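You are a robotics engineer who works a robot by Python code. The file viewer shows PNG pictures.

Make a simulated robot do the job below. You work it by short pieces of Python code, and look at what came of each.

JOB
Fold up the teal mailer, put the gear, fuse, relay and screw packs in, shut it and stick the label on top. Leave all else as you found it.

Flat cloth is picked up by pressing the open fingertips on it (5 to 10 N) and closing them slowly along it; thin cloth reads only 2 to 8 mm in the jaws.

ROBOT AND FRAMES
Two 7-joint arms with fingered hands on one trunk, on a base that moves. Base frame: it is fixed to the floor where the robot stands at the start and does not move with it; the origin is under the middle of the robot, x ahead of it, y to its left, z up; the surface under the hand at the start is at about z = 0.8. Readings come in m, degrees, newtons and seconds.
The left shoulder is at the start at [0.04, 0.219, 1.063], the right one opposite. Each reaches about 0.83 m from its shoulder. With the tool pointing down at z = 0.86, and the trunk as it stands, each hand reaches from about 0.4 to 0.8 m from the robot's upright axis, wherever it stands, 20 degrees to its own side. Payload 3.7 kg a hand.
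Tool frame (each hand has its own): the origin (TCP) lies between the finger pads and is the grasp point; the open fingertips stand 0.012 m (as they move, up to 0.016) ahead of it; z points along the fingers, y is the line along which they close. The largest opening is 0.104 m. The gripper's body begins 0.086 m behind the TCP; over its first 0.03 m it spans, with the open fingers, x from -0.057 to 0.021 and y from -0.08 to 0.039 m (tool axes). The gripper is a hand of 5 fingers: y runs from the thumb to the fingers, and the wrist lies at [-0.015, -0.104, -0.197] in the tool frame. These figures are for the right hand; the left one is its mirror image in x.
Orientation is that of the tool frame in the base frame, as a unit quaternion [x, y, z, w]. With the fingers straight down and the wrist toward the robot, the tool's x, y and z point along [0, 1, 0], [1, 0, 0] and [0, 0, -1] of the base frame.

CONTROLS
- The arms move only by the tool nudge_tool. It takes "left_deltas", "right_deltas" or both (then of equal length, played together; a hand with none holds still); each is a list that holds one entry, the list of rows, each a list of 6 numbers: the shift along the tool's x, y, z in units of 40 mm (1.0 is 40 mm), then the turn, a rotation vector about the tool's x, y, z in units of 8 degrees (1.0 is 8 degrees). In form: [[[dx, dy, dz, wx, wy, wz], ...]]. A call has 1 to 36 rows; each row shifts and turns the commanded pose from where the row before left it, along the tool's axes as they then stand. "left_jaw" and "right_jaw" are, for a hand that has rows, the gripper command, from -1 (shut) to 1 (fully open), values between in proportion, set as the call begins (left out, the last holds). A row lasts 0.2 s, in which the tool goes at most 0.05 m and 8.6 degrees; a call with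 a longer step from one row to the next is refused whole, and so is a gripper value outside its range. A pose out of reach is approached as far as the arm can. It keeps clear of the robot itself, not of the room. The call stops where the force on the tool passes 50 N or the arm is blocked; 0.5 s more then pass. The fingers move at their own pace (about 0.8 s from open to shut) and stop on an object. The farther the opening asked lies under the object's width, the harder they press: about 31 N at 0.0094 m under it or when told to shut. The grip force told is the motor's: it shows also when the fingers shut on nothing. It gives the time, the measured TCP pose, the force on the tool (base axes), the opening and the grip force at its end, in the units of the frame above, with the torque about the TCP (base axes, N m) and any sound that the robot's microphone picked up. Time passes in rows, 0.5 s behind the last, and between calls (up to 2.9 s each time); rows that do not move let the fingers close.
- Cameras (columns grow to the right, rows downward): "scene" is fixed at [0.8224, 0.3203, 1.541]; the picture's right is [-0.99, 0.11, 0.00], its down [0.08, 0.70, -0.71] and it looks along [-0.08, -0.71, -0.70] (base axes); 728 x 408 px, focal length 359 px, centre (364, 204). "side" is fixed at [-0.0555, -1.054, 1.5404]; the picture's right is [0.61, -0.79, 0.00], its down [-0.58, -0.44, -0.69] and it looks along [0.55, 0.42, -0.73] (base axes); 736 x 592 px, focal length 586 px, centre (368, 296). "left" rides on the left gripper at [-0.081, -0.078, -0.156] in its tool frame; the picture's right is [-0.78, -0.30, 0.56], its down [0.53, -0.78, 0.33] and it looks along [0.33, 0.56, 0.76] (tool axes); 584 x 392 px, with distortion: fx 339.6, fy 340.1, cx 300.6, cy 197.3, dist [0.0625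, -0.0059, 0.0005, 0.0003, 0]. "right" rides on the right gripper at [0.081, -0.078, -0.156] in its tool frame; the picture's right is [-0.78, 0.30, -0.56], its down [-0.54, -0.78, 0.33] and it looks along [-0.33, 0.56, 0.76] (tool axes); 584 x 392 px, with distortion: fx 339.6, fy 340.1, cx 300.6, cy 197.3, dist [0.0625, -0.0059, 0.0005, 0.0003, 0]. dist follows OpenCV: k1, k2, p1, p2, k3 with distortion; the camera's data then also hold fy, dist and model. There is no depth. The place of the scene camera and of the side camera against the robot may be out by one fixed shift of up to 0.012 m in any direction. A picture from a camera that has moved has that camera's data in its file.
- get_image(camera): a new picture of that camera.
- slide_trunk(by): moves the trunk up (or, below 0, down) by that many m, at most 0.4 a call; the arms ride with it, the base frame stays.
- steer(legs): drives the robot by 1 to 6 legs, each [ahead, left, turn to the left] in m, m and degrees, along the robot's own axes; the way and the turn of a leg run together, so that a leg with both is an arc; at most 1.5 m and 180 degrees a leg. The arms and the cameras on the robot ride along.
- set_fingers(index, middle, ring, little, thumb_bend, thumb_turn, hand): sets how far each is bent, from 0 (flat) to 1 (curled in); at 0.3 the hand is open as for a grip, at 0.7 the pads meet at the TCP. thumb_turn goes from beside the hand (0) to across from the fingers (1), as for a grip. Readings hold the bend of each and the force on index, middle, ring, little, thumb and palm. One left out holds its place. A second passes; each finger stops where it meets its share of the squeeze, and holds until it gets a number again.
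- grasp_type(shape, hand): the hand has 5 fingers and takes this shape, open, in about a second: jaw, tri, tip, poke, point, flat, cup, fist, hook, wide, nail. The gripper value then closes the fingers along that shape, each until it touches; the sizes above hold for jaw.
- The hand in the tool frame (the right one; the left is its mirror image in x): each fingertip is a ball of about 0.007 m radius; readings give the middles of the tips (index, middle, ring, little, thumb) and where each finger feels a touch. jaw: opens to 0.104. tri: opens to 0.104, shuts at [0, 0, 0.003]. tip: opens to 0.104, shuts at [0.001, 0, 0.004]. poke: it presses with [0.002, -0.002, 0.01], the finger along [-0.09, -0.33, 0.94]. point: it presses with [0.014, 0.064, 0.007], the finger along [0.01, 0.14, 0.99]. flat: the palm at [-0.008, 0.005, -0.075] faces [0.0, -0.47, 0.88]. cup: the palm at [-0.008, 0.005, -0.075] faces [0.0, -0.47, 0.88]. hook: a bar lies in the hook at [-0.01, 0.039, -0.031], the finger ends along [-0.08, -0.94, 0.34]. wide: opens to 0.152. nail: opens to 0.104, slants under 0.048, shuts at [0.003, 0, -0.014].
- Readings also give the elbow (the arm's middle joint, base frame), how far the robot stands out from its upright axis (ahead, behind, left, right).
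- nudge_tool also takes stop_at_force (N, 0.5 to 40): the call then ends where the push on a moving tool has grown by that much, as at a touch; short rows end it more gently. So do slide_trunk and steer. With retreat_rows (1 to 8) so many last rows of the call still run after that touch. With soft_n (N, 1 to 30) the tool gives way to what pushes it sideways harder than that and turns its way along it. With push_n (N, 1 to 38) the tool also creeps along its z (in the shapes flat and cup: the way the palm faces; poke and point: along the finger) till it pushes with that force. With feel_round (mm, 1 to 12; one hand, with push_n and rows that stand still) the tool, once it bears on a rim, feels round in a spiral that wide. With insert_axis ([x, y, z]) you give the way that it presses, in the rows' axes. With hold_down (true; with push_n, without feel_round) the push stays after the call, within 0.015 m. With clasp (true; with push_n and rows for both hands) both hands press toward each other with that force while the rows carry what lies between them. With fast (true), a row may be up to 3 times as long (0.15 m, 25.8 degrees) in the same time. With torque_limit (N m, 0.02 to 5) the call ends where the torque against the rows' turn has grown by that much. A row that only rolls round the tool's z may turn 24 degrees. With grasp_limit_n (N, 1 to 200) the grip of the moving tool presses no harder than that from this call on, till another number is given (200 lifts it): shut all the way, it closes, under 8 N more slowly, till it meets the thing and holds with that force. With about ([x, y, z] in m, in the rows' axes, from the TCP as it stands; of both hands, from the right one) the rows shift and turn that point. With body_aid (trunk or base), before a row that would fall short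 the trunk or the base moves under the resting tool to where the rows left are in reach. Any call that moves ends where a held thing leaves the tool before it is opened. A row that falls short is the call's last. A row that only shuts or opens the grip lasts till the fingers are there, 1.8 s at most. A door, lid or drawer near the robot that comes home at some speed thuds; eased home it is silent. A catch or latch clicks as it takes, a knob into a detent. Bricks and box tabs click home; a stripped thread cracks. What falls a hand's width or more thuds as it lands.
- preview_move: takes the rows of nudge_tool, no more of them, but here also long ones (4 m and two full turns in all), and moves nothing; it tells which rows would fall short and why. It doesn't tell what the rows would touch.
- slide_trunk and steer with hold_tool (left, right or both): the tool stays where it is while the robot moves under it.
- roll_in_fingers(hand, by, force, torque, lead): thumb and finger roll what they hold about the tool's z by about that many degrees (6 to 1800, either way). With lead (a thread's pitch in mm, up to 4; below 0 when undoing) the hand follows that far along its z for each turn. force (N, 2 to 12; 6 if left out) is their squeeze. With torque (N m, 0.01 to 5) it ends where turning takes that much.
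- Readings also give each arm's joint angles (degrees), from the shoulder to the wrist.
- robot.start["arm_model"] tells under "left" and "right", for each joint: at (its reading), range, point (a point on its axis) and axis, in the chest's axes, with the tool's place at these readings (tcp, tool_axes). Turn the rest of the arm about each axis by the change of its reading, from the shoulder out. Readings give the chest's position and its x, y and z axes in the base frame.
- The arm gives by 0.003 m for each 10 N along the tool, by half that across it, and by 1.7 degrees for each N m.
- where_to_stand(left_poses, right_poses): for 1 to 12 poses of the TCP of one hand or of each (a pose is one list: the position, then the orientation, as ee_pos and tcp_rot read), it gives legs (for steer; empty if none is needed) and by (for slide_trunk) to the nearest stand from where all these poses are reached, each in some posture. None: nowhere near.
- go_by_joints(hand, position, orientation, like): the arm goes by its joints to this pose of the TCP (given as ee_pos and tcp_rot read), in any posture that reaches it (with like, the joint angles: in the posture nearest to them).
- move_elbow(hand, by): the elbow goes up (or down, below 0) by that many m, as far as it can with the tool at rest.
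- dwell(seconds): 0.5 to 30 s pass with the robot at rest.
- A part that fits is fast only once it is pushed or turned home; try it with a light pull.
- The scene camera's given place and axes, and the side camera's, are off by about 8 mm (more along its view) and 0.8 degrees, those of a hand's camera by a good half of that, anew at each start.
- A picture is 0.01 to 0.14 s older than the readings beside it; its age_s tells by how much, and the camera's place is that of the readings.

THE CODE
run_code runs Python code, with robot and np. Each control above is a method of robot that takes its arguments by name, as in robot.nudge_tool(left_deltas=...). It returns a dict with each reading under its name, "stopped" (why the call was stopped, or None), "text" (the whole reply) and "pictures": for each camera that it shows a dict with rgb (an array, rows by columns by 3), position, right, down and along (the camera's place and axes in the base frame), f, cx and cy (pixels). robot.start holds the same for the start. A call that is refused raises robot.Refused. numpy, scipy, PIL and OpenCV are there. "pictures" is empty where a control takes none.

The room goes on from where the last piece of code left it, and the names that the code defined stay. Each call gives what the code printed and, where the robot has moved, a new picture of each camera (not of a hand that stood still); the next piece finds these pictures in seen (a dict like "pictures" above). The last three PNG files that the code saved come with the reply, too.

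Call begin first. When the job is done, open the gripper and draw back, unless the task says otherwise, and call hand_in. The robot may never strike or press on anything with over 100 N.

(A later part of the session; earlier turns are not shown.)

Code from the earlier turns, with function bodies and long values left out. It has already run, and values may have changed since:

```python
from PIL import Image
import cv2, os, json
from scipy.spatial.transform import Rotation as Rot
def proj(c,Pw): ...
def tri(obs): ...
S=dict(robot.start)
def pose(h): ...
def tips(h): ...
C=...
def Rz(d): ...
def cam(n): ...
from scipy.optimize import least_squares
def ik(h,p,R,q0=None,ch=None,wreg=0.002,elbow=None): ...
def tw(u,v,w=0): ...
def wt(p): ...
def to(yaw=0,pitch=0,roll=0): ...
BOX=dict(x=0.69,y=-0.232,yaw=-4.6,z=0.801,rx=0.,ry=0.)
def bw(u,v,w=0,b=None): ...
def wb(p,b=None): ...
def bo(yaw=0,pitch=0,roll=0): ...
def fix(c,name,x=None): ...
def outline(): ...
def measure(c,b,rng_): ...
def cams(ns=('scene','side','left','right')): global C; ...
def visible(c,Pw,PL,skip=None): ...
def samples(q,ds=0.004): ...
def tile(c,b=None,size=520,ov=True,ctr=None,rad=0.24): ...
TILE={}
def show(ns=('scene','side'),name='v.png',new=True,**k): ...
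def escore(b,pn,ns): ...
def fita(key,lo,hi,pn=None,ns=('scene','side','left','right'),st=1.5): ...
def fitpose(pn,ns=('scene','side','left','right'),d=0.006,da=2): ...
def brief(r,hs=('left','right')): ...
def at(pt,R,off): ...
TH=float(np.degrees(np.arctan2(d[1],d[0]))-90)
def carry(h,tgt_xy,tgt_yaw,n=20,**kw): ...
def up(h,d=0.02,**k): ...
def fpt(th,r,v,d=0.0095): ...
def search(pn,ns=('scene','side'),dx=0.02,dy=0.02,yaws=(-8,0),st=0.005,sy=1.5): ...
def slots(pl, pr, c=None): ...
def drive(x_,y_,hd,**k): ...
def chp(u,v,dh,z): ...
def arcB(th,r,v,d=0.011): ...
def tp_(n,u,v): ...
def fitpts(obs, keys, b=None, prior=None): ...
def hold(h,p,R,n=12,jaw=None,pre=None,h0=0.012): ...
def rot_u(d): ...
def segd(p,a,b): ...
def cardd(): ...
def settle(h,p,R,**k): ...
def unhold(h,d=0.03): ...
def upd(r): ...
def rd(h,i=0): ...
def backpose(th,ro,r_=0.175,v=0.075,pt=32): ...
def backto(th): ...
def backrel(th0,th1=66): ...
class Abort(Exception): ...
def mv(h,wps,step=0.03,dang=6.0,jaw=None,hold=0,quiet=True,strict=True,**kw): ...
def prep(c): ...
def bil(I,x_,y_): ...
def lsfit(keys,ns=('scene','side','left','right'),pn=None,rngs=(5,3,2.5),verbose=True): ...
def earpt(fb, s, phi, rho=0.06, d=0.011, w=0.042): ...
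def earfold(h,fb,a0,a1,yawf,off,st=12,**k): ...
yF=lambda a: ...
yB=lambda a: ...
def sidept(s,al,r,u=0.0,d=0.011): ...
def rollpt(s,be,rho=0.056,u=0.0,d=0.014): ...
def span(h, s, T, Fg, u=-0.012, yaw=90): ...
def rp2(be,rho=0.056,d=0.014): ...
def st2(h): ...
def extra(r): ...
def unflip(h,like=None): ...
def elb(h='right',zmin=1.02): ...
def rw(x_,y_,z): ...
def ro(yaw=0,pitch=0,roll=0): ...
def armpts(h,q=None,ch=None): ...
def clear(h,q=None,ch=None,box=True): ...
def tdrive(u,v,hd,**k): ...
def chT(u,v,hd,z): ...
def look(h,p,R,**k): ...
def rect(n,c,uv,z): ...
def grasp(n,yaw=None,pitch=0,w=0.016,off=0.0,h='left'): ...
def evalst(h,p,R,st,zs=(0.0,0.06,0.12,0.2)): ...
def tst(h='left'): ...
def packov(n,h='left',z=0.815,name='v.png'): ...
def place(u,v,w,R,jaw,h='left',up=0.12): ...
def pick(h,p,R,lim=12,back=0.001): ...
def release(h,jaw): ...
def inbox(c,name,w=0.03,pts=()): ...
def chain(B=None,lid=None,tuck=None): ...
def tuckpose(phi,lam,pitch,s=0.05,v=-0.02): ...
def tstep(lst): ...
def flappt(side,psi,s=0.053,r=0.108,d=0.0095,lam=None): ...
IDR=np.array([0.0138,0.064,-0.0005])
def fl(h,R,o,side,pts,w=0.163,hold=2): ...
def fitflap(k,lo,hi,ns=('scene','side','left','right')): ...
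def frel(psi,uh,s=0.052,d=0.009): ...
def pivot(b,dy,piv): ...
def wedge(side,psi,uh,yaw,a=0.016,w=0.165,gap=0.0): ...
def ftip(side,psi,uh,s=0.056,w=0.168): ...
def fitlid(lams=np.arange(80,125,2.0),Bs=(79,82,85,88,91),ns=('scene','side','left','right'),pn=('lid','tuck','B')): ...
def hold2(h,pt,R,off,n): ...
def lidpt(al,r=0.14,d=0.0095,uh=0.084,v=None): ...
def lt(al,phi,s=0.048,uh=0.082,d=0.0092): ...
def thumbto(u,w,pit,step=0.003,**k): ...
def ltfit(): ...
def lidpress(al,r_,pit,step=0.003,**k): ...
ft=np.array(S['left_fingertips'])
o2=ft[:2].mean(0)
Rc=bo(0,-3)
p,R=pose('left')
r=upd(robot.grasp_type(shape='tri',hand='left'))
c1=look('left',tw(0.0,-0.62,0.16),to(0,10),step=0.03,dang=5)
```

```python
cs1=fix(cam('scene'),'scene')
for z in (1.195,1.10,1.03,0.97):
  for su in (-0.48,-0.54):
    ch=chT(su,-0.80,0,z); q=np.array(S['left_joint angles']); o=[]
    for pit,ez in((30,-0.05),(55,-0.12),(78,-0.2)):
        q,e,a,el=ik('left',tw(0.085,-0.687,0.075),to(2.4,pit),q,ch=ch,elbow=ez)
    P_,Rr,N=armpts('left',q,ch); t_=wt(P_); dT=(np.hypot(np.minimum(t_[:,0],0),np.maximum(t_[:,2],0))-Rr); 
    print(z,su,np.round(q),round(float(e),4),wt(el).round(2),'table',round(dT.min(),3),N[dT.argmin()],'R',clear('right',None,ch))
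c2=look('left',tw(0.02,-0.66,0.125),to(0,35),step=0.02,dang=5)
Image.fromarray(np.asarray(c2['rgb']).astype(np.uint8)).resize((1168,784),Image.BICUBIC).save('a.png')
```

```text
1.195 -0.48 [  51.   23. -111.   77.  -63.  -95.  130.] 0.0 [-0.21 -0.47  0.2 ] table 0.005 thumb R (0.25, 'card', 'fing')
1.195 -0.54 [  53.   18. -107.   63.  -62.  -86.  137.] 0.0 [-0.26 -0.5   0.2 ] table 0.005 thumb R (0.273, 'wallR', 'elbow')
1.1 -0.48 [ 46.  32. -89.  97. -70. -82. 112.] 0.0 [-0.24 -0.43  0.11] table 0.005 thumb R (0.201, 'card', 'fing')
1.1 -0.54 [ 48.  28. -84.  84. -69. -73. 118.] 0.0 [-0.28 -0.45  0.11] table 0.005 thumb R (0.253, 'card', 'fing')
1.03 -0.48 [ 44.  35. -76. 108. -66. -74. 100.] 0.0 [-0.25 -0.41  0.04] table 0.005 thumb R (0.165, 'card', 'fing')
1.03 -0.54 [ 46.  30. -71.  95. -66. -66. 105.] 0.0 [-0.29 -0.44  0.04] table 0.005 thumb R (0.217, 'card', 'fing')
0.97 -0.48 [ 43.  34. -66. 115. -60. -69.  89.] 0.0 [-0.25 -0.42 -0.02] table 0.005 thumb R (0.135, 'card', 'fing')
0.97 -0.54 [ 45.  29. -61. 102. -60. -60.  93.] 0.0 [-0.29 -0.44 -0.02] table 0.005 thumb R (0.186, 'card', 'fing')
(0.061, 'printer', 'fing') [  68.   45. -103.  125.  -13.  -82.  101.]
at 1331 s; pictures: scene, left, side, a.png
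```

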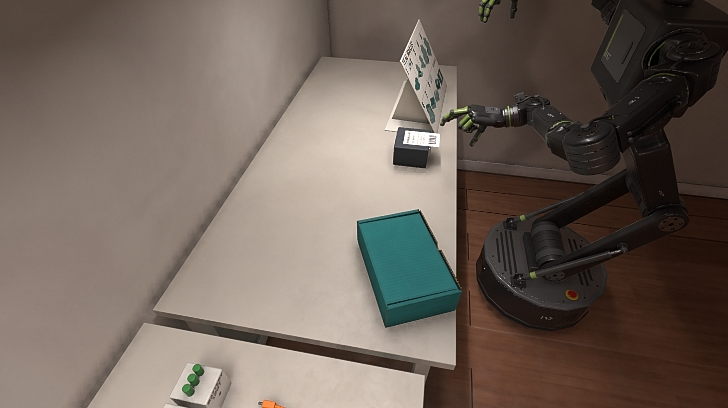

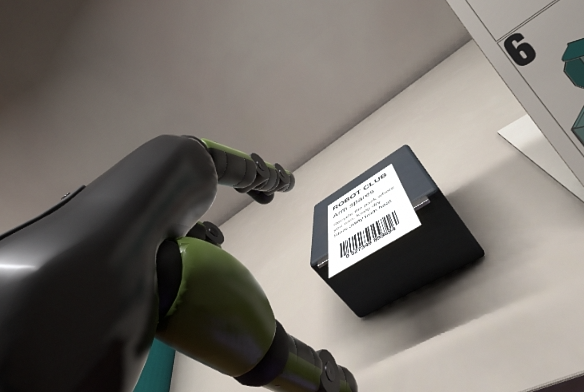

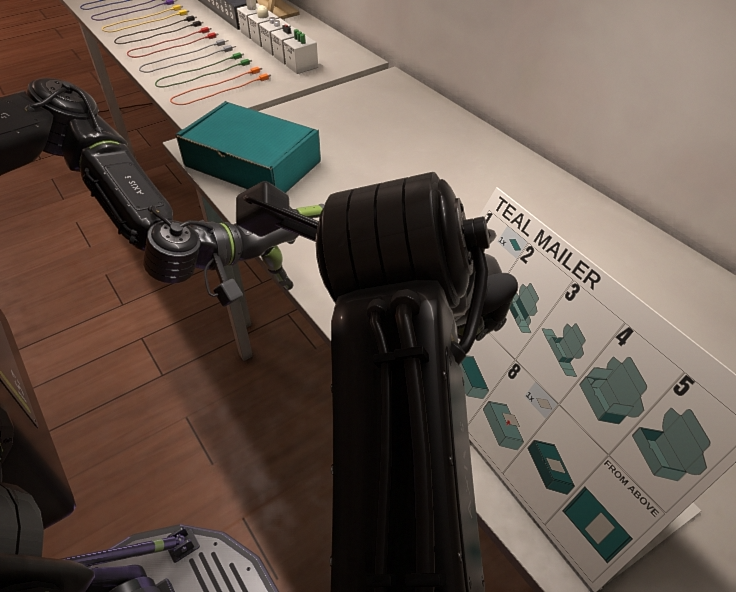

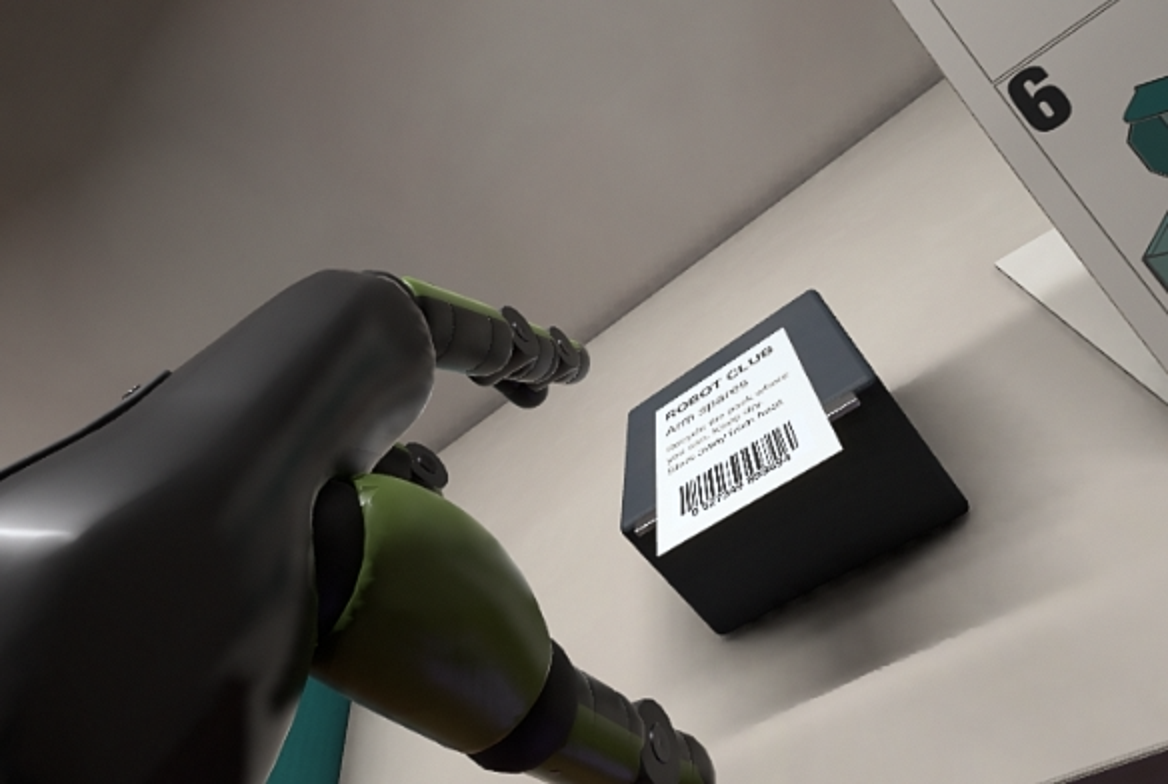

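```python
P1={'NL':(736,432),'NR':(910,327),'FR':(791,176),'FL':(663,271),'barL':(698,408),'barR':(908,272),'botL':(750,463),'botR':(964,338)}
P2={'NL':(657,556),'NR':(842,450),'FR':(783,327),'FL':(656,408),'barL':(637,535),'barR':(859,403),'botL':(724,633),'botR':(969,510)}
LB={}
for k in P1:
    o=tri([(c1,P1[k][0]/2,P1[k][1]/2),(c2,P2[k][0]/2,P2[k][1]/2)]); X=o[0] if isinstance(o,tuple) else o; LB[k]=X
    print(k,wt(X).round(4),(proj(c1,X)*2-P1[k]).round(1),(proj(c2,X)*2-P2[k]).round(1))
print(np.linalg.norm(LB['NL']-LB['NR']),np.linalg.norm(LB['NL']-LB['FL']),np.linalg.norm(LB['NR']-LB['FR']))
```

```text
NL [ 0.0717 -0.6435  0.0746] [ 0. -0.] [-0.  0.]
NR [ 0.0706 -0.7204  0.075 ] [ 0.4 -0.5] [-0.4  0.6]
FR [ 0.1842 -0.7208  0.0763] [ 0.  -0.1] [-0.   0.1]
FL [ 0.1838 -0.645   0.0778] [ 0.8 -1.5] [-0.9  1.4]
barL [ 0.0959 -0.6315  0.0722] [-0.1  0.2] [ 0.1 -0.2]
barR [ 0.0966 -0.7325  0.0715] [ 0.1 -0.2] [-0.1  0.2]
botL [ 0.1077 -0.6238 -0.0021] [ 0.2 -0.5] [-0.4  0.6]
botR [ 0.1056 -0.7412 -0.0003] [ 0.2 -0.3] [-0.2  0.3]
0.07689806708523428 0.11214124932192604 0.11362931613111538
at 1331 s; pictures: none, as the robot has not moved
```

```python
mv('left',[(tw(-0.02,-0.675,0.13),to(0,45))],step=0.02,dang=5,jaw=-0.4,grasp_limit_n=200)
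r=upd(robot.slide_trunk(by=-0.12,hold_tool='left')); print(r['stopped'],S['chest position'],clear('right'))
mv('right',[(tw(-0.04,-0.90,0.24),to(40,5))],step=0.025,dang=5); print(clear('right'),np.round(S['right_joint angles']))
RP=to(-0.3,85)
mv('left',[(tw(0.0,-0.682,0.105),to(0,65)),(tw(0.035,-0.682,0.0775),RP)],step=0.012,dang=4,hold=1)
print(np.round(S['left_joint angles']),wt(np.array(S['left_elbow'])).round(2),np.round(wt(tips('left')),4),S['left_wrist_force'])
cams()
Image.fromarray(np.hstack([tile(C['scene'],size=600,ov=False,ctr=tw(0.05,-0.68,0.06),rad=0.15),tile(C['side'],size=600,ov=False,ctr=tw(0.05,-0.68,0.06),rad=0.15)])).save('a.png')
```

```text
None [-0.0935, -0.5544, 1.0732] (0.183, 'card', 'fing')
(0.166, 'card', 'fing') [112.  51. -85. 118.  91. -67.  32.]
[  60.   35. -111.  106.  -70. -100.  115.] [-0.21 -0.41  0.13] [[ 0.04   -0.6897  0.0998]
 [ 0.0399 -0.6718  0.1011]
 [-0.0213 -0.6546  0.0764]
 [-0.0286 -0.6437  0.0748]
 [ 0.0343 -0.6802  0.0545]] [0.4, 0.3, 1.1]
at 1341 s; pictures: scene, right, left, side, a.png
```

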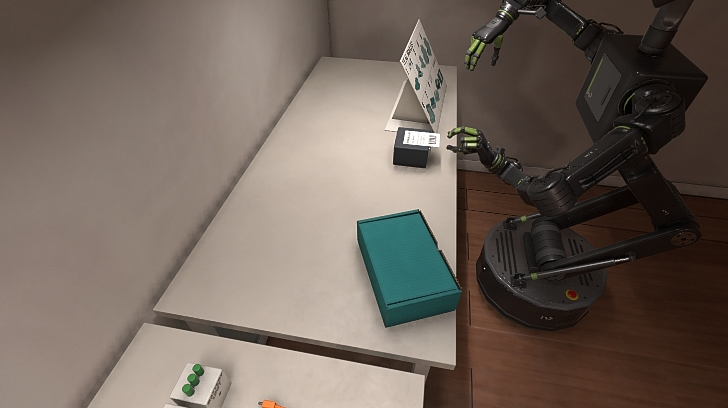

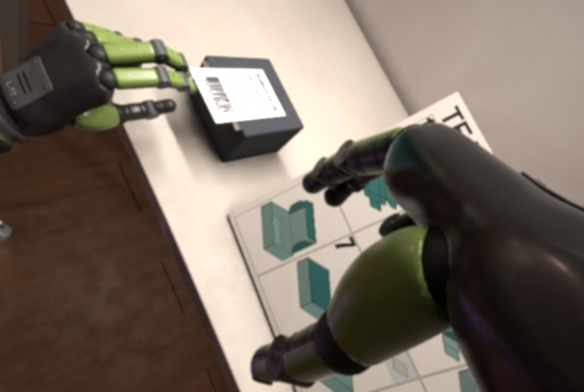

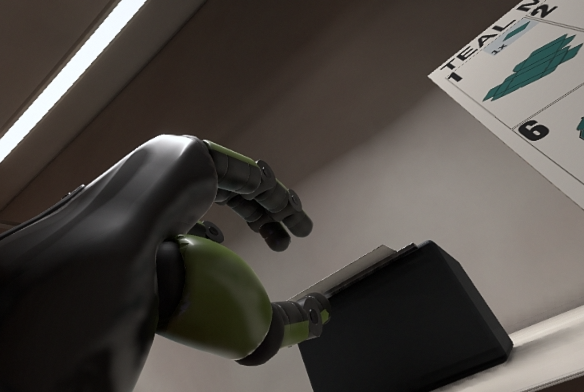

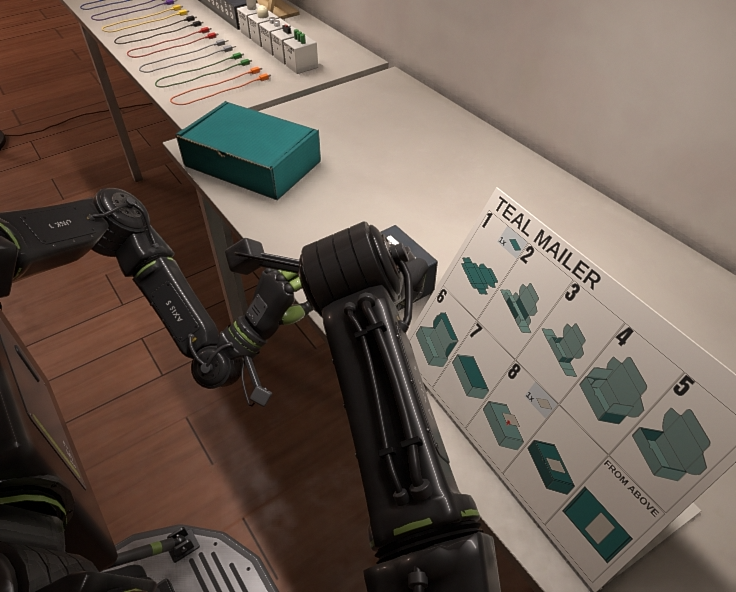

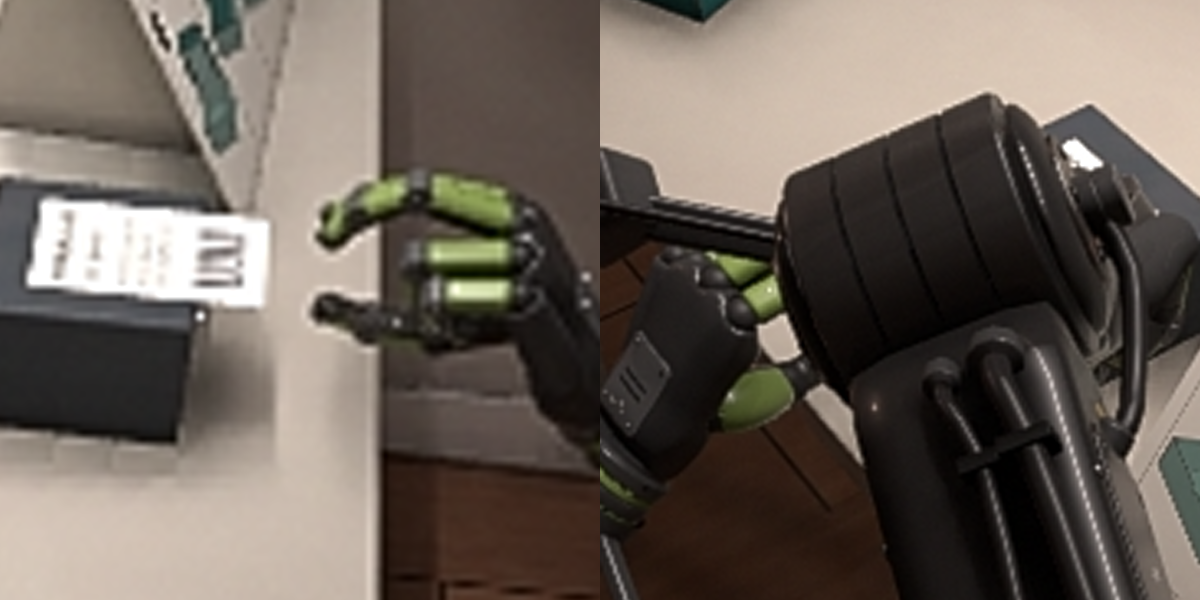

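```python
X,e=tri([(c1,455,163.5),(c2,421,225),(C['left'],382,244)]); print(wt(X).round(4),e)
r=mv('left',[(tw(0.0785,-0.682,0.076),RP)],step=0.005,stop_at_force=2.5,hold=1); print(r['stopped'],np.round(wt(tips('left'))[[0,1,4]],4),S['left_finger forces'])
assert not r['stopped']
r=upd(robot.nudge_tool(left_deltas=[[[0]*6]*10],left_jaw=-1,grasp_limit_n=12))
print(np.round(wt(tips('left'))[[0,1,4]],4),S['left_finger forces'],S['left_width'],S['left_mean force'],S.get('left_touch'),r.get('heard'))
cams()
Image.fromarray(np.hstack([tile(C['scene'],size=600,ov=False,ctr=tw(0.08,-0.68,0.06),rad=0.13),tile(C['right'],size=600,ov=False,ctr=tw(0.1,-0.68,0.06),rad=0.12)])).save('a.png')
```

```text
[ 0.0687 -0.7202  0.0767] [0.00039639920817306686, 0.0007062078104890865, 0.0004459978822512686]
None [[ 0.0852 -0.6934  0.0961]
 [ 0.0851 -0.6755  0.0973]
 [ 0.079  -0.6844  0.0508]] [0.0, 0.0, 0.0, 0.0, 0.0, 0.0]
[[ 0.0811 -0.6935  0.0804]
 [ 0.0833 -0.6741  0.0793]
 [ 0.0805 -0.6841  0.0696]] [4.9, 7.1, 0.0, 0.0, 11.4, 0.0] 0.0001 [0.01, -0.21, 0.3] [[-0.0093, 0.0005, 0.004], [0.0097, 0.001, 0.0052], None, None, [0.0004, 0.0007, 0.0017]] None
at 1347 s; pictures: scene, left, side, a.png
```

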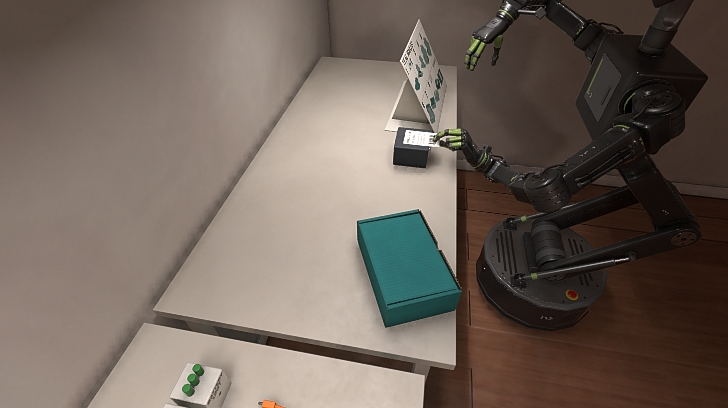

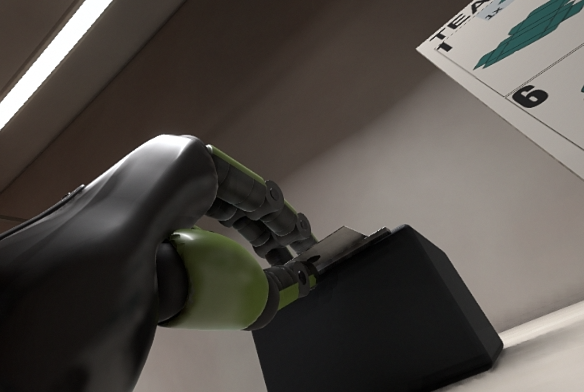

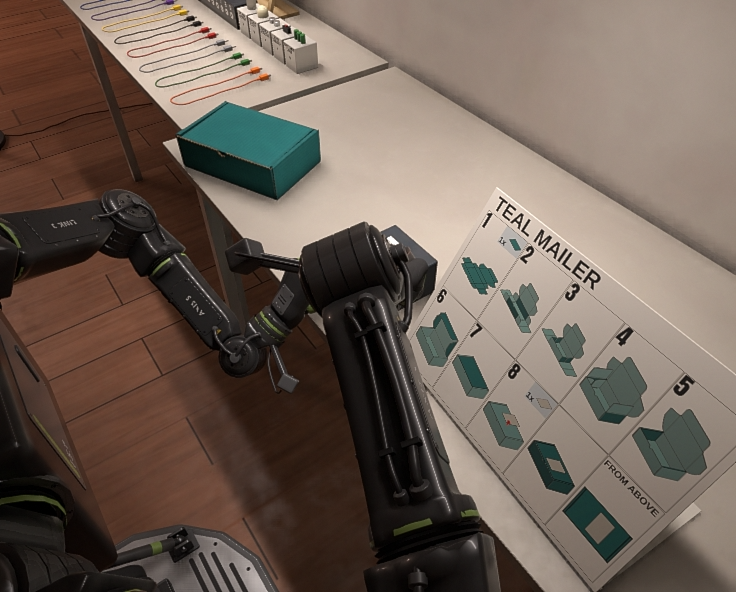

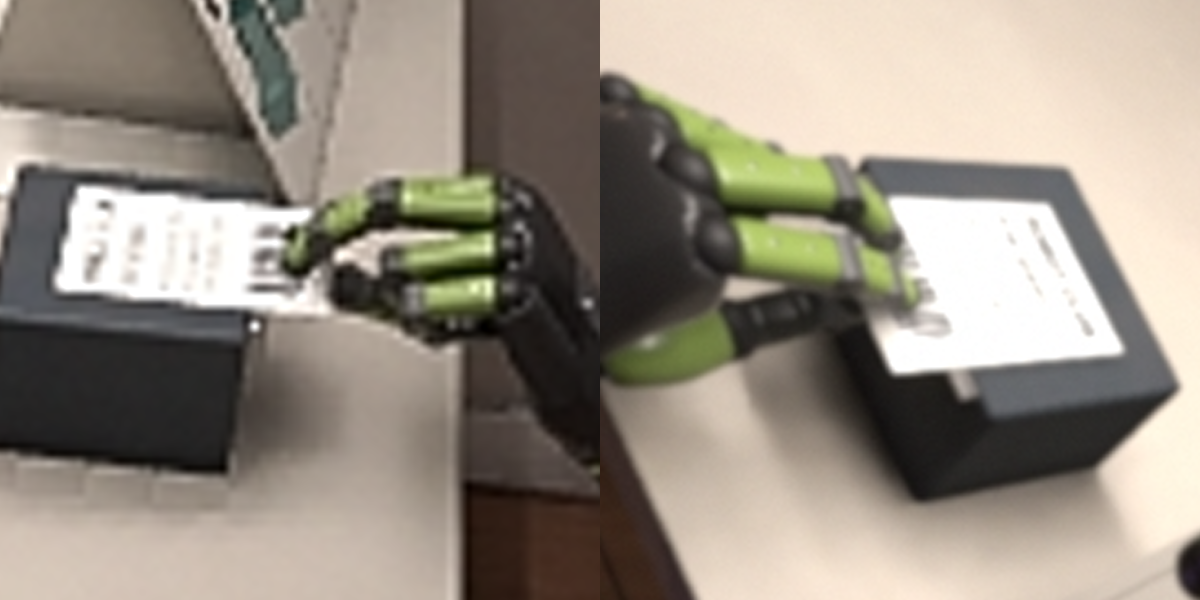

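```python
def lab(ctr=None,rad=0.13,name='a.png'):
    cams(); ctr=pose('left')[0]+pose('left')[1][:,2]*0.04 if ctr is None else ctr
    Image.fromarray(np.hstack([tile(C[n],size=480,ov=False,ctr=ctr,rad=rad) for n in('scene','right','side')])).save(name)
def lst(r): print('  tcp',np.round(wt(pose('left')[0])*1000,1),'F',np.round(np.array(S.get('left_mean force',S['left_wrist_force']))@Rz(TH),2),S['left_finger forces'],r['stopped'] and r['stopped'][:70],r.get('heard'))
p0,R=pose('left')
for du,dw in((-0.0005,0.004),(-0.002,0.010)):
    r=mv('left',[(p0+Rz(TH)@[du,0,dw],R)],step=0.002,stop_at_force=4,hold=3); lst(r)
    if r['stopped']: break
lab()
```

```text
tcp [  76.3 -683.8   77.1] F [-0.23  0.16  0.59] [5.3, 6.5, 0.0, 0.0, 11.6, 0.0] None None
  tcp [  77.1 -685.9   86.2] F [-0.1   0.15  0.03] [5.7, 6.0, 0.0, 0.1, 11.8, 0.0] None None
at 1350 s; pictures: scene, left, side, a.png
```

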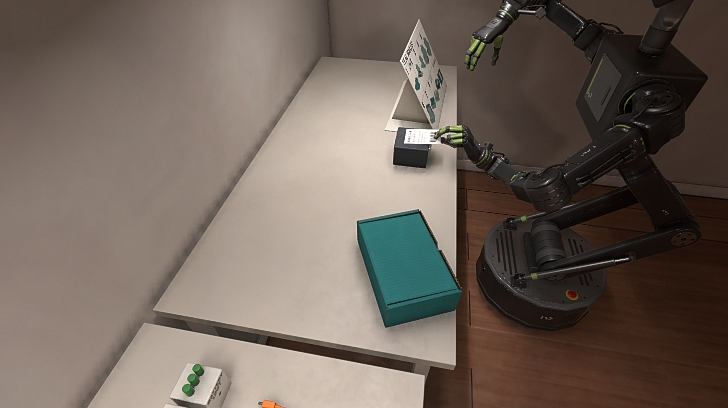

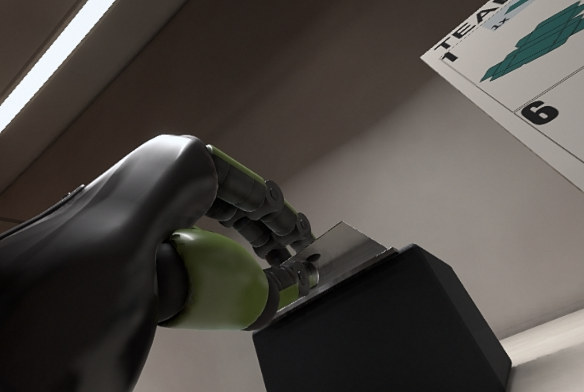

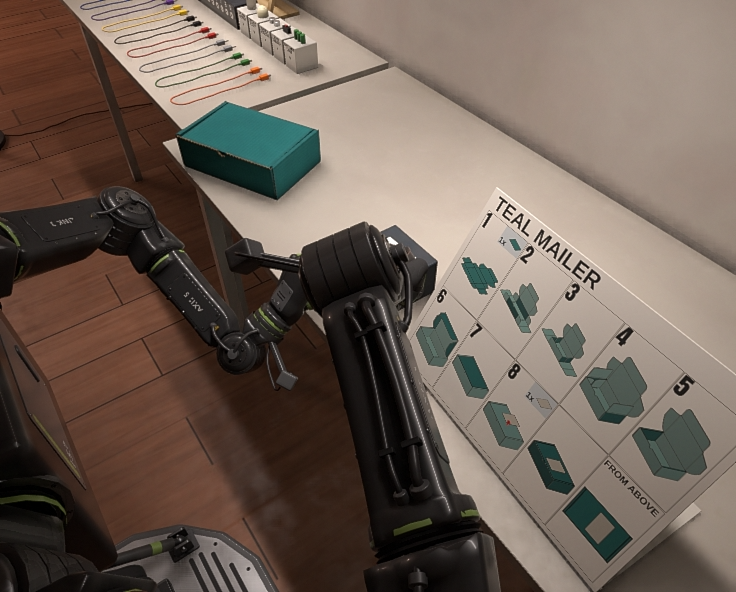

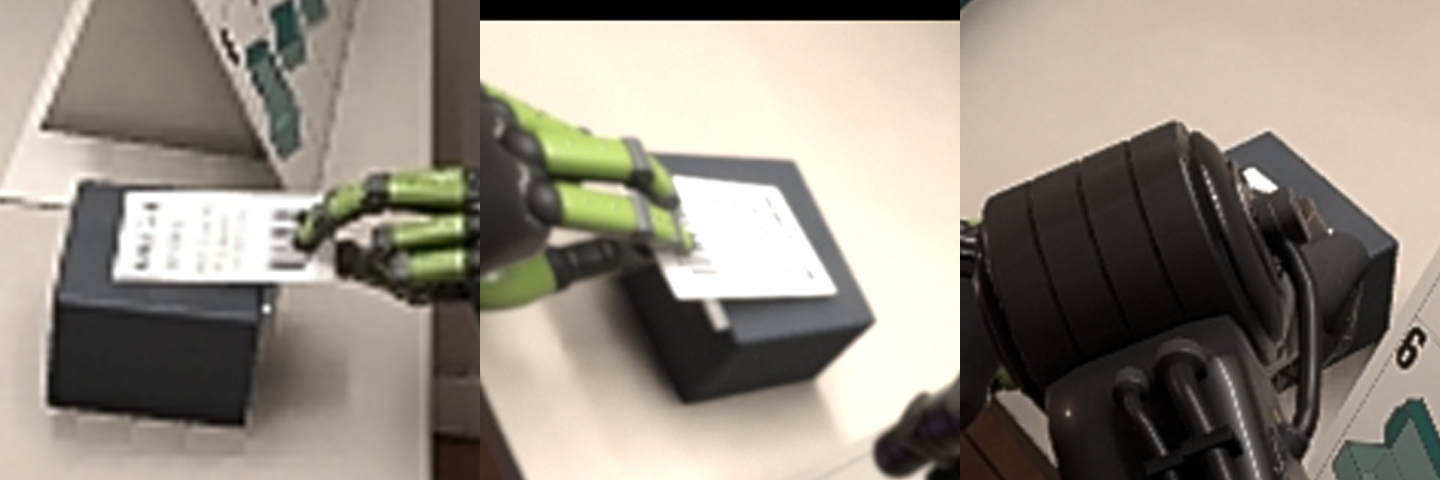

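```python
for du,dw in((-0.004,0.02),(-0.006,0.034)):
    r=mv('left',[(p0+Rz(TH)@[du,0,dw],R)],step=0.003,stop_at_force=4,hold=3); lst(r)
    if r['stopped']: break
lab()
```

```text
tcp [  75.3 -683.8   97.1] F [ 0.22  0.02 -0.1 ] [5.8, 6.0, 0.1, 0.1, 11.7, 0.0] None None
  tcp [  73.5 -681.2  106.6] F [0.05 0.45 0.11] [5.8, 6.3, 0.0, 0.0, 12.1, 0.0] None None
at 1354 s; pictures: scene, left, side, a.png
```

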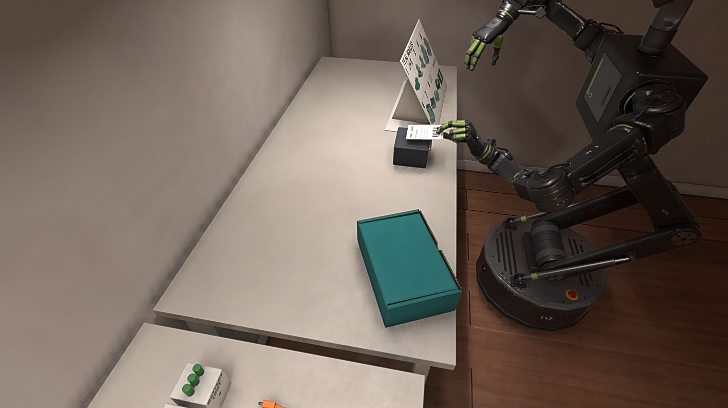

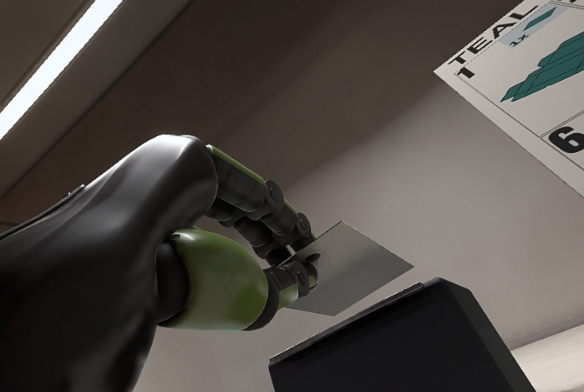

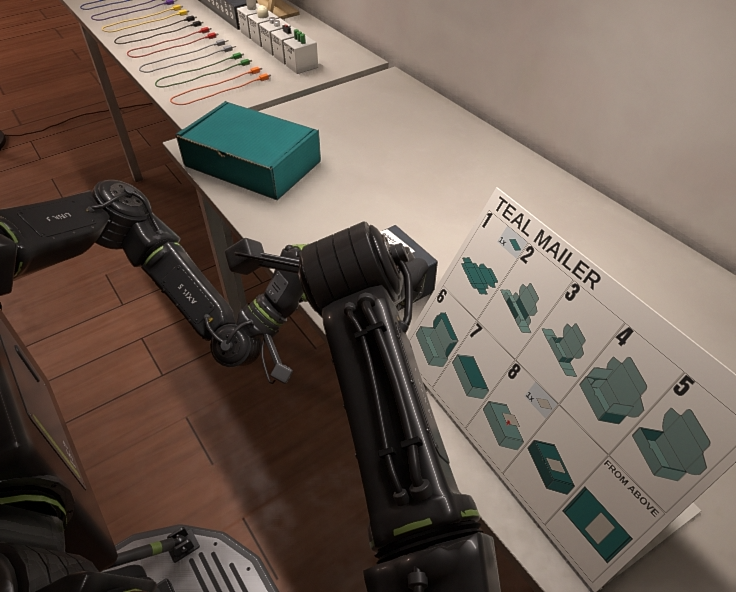

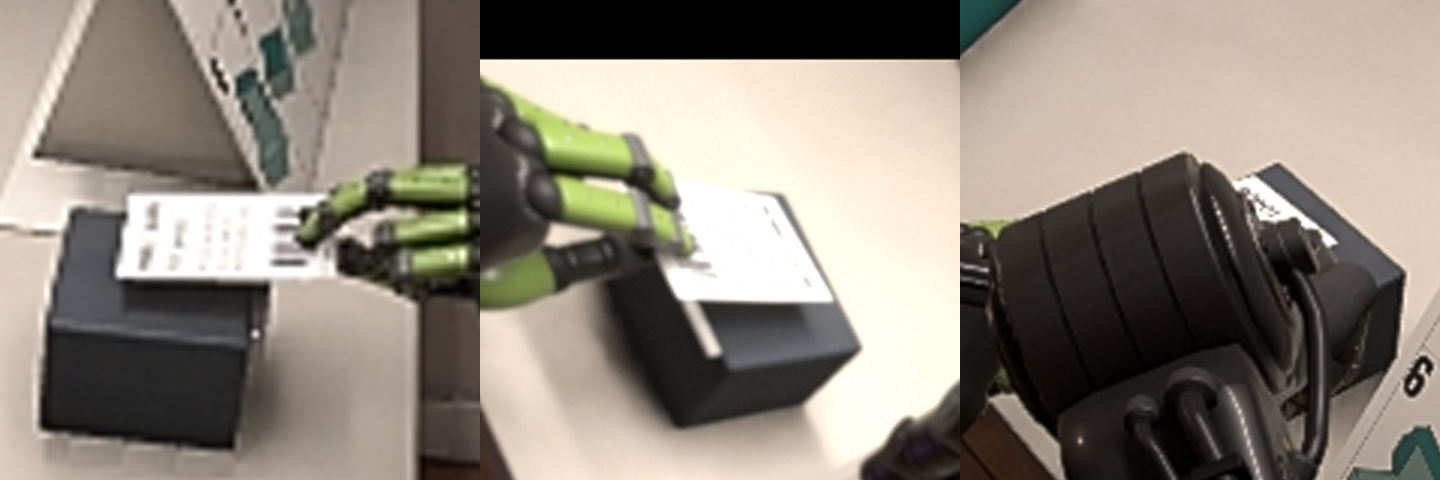

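```python
def labfit(obs,x0=None):
    T,R=pose('left')
    def corners(x):
        Rl=Rot.from_euler('xyz',x[3:6],degrees=True).as_matrix()
        loc={'NL':(0.038,0,0),'NR':(-0.038,0,0),'FR':(-0.038,0,0.114),'FL':(0.038,0,0.114)}
        return {k:x[:3]+Rl@np.array(v) for k,v in loc.items()},Rl
    def res(x):
        cc,Rl=corners(x); o=[]
        for c,k,u,v in obs: o+=list(proj(c,T+R@cc[k])-[u,v])
        o.append(((np.array([0,0.0007,0.003])-x[:3])@Rl[:,1])*1500)
        return np.array(o)
    s=least_squares(res,np.array([0,0,-0.009,0,0,0.]) if x0 is None else x0,x_scale=[.001]*3+[1]*3); print(np.round(s.x,4),np.round(s.fun,1)); return s.x,corners(s.x)
cl=C['left']
Image.fromarray(np.asarray(cl['rgb']).astype(np.uint8)[190:340,260:440]).resize((1080,900),Image.BICUBIC).save('a.png')
xl,(LC,LR)=labfit([(cl,'NR',342,221),(cl,'FR',414,267.5),(cl,'FL',332,316)])
print({k:v.round(4) for k,v in LC.items()})
p,R=pose('left')
mv('left',[(tw(0.04,-0.68,0.15),R),(tw(0.02,-0.66,0.2),to(0,78))],step=0.012,dang=3,hold=1); lst(S)
print(np.round(S['left_joint angles']))
```

```text
[-0.0025  0.0011 -0.0157  0.686   0.3903 -2.8249] [ 0.   0.1  0.2 -0.2 -0.2  0.1 -0.1]
{'NL': array([ 0.0354, -0.0008, -0.016 ]), 'NR': array([-0.0405,  0.003 , -0.0155]), 'FR': array([-0.0398,  0.0016,  0.0985]), 'FL': array([ 0.0361, -0.0022,  0.098 ])}
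  tcp [  17.6 -662.6  201.5] F [-0.07 -0.44  0.3 ] [5.8, 6.3, 0.0, 0.1, 12.1, 0.0] None click, click
[  73.   46. -103.  132.  -51.  -93.   99.]
at 1356 s; pictures: scene, left, side, a.png
```

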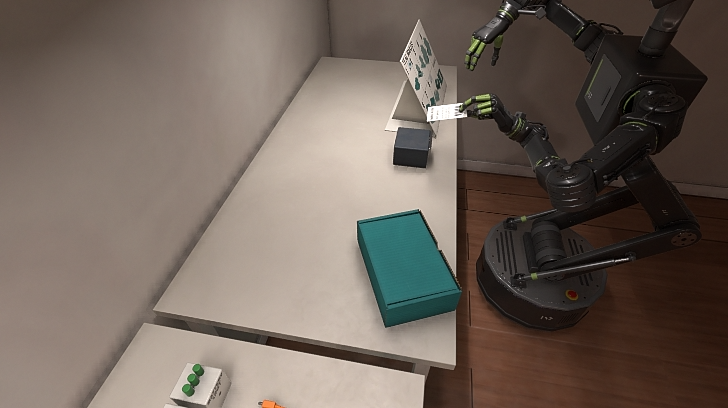

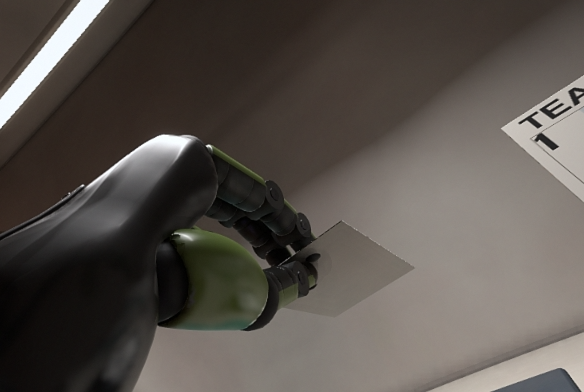

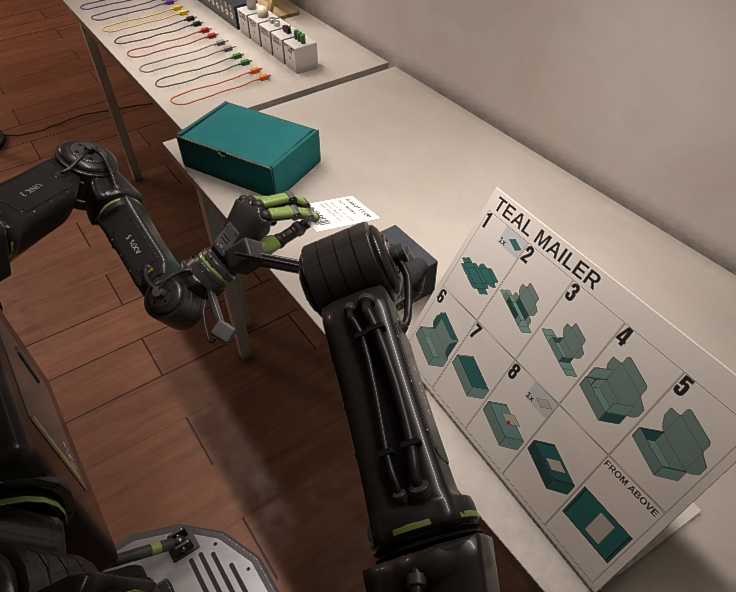

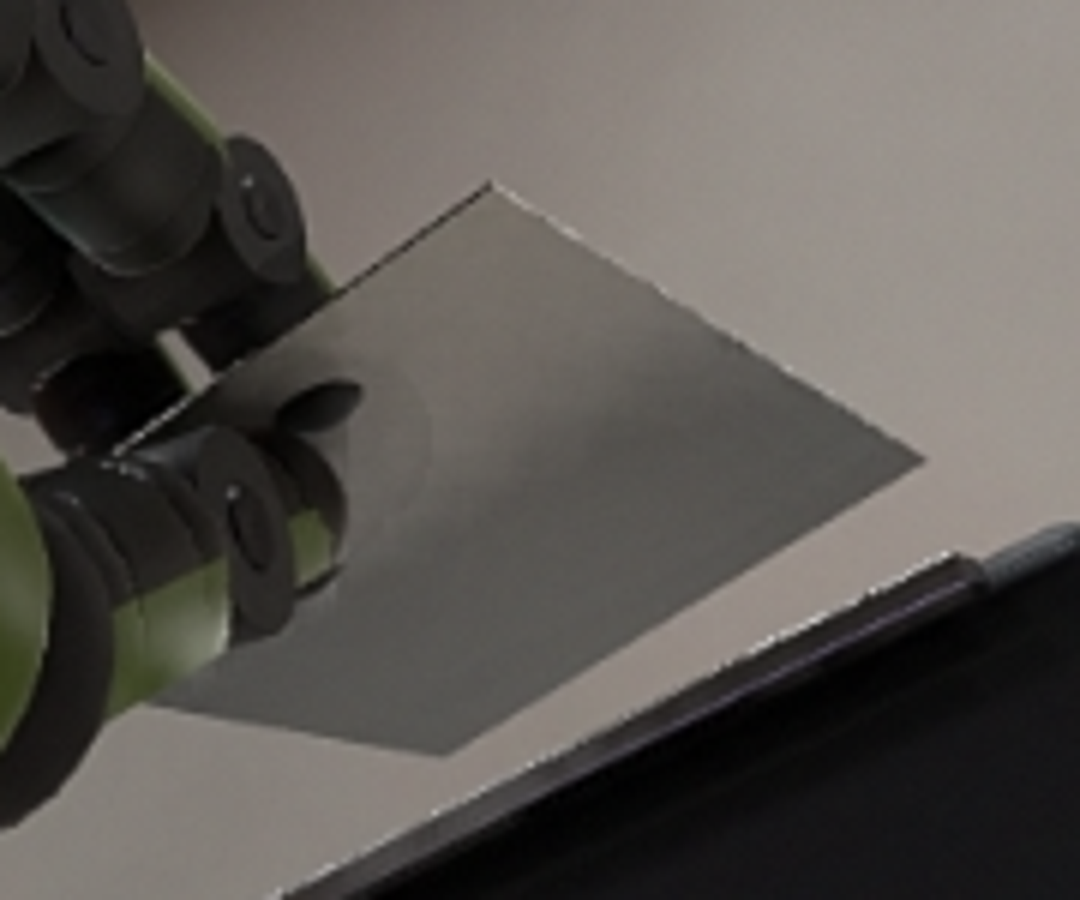

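```python
S.pop('heard',None)
VL=-0.018
def labpose(delta,wfar=0.0,ufar=0.057,v=VL):
    # label sloping down by delta toward the back; far edge middle at (ufar,v,lid top+wfar)
    Rlab=bo(0,90-delta); R=Rlab@LR.T; far=(LC['FL']+LC['FR'])/2
    return bw(ufar,v,0.0805+wfar)-R@far,R
for su,sv,z in((-0.53,-0.12,1.07),(-0.53,-0.12,1.15),(-0.53,-0.06,1.15)):
    ch=(bw(su,sv,z-0.8),Rz(BOX['yaw'])); print(su,sv,z,wt(bw(su,sv)).round(2),'R now',clear('right',None,ch,False))
    p,R=labpose(16); q,e,a,el=ik('left',p,R,S['left_joint angles'],ch=ch,elbow=-0.15); print('  L',wb(p).round(3),np.round(q),round(float(e),4),wb(el).round(2))
    PLft,RLft,_=armpts('left',q,ch)
    R=bo(70,5); p,R=at(bw(0.047,VL,0.09),R,IDR); q,e,a,el=ik('right',p,R,[80,60,-80,80,120,-60,-50],ch=ch,elbow=0.0); Pr,Rr,N=armpts('right',q,ch)
    d=np.linalg.norm(PLft[:,None]-Pr[None],axis=2)-RLft[:,None]-Rr[None]
    print('  R',np.round(q),round(float(e),4),wb(el).round(2),clear('right',q,ch,False),'L-R',d.min().round(3))
```

```text
-0.53 -0.12 1.07 [-0.3  -0.53  0.  ] R now (0.085, 'card', 'elbow')
  L [-0.038 -0.016  0.107] [ 56.  40. -99. 122. -61. -90.  98.] 0.0 [-0.28  0.29  0.12]
  R [ 90.  19. -89.  71. 105. -51. -23.] 0.0 [-0.18 -0.42  0.27] (0.108, 'card', 'elbow') L-R 0.053
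-0.53 -0.12 1.15 [-0.3  -0.53  0.  ] R now (0.141, 'card', 'elbow')
  L [-0.038 -0.016  0.107] [  58.   34. -114.  109.  -63.  -99.  112.] 0.0 [-0.26  0.26  0.2 ]
  R [  90.   17. -105.   69.  117.  -37.  -31.] 0.0 [-0.18 -0.41  0.34] (0.138, 'card', 'elbow') L-R 0.053
-0.53 -0.06 1.15 [-0.32 -0.48  0.  ] R now (0.159, 'card', 'elbow')
  L [-0.038 -0.016  0.107] [  61.   22. -117.  104.  -57. -104.  109.] 0.0 [-0.23  0.26  0.2 ]
  R [  89.   25. -105.   73.  119.  -38.  -37.] 0.0 [-0.2  -0.4   0.34] (0.153, 'card', 'elbow') L-R 0.053
at 1356 s; pictures: none, as the robot has not moved
```

```python
r=upd(robot.slide_trunk(by=0.05)); r=upd(robot.grasp_type(shape='point',hand='right'))
r=upd(robot.steer(legs=[[0,0,float(BOX['yaw']-S['robot x, y, heading'][2])]])); print(r['stopped'],clear('right',box=False),clear('left',box=False))
st=bw(-0.53,-0.11,0); drive(st[0],st[1],BOX['yaw']); print(clear('right',box=False),clear('left',box=False),S['left_finger forces'],wb(pose('left')[0]).round(3),wb(pose('right')[0]).round(3))
p,R=labpose(16,0.05)
mv('left',[(p+[0,0,0.04],R),(p,R)],step=0.015,dang=3,hold=1); print(np.round(S['left_joint angles']),S['left_finger forces'])
RPr=bo(70,5)
mv('right',[at(bw(0.02,-0.14,0.22),RPr,IDR)],step=0.025,dang=5); print(np.round(S['right_joint angles']),clear('right',box=False))
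cams(); lsfit(['x','y','yaw'],ns=('scene','side','right'),pn=['base','F','B','SR','SL','spR','spL','lid'])
def labov(ns=('scene','right','left'),extra=()):
    T,R=pose('left'); ims=[]
    for n in ns:
        im=tile(C[n],size=520,ctr=bw(-0.01,-0.02,0.09),rad=0.15,ov=False); s,x0,y0=TILE[n]
        for pt,col in [(T+R@v,(255,0,255)) for v in LC.values()]+[(bw(a,VL+b,0.0805),(255,255,0)) for a in(-0.057,0.057) for b in(-0.038,0.038)]+[(bw(a,b,0.0805),(255,60,60)) for a in(-0.083,0.083) for b in(-0.126,0.126)]:
            u=(proj(C[n],pt)-[x0,y0])*s; cv2.circle(im,(int(u[0]),int(u[1])),3,col,-1)
        ims.append(im)
    Image.fromarray(np.hstack(ims)).save('a.png')
labov(('scene','right','side'))
```

```text
None (0.215, 'printer', 'fing') (0.243, 'printer', 'thumb')
robot [0.1553, -0.3562, 7.3] None
(0.124, 'card', 'elbow') (0.295, 'printer', 'cam') [5.7, 6.2, 0.1, 0.0, 11.9, 0.1] [-0.035  0.013  0.252] [-0.094 -0.226  0.29 ]
[  64.   38. -108.  122.  -58.  -96.  102.] [5.7, 6.2, 0.0, 0.0, 11.8, 0.0]
[ 95.  38. -82.  84. 110. -63. -26.] (0.067, 'card', 'elbow')
  lsfit {'x': 0.6664, 'y': -0.17, 'yaw': 7.3} n [587, 145, 504] rms 0.70
at 1367 s; pictures: scene, right, left, side, a.png
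```

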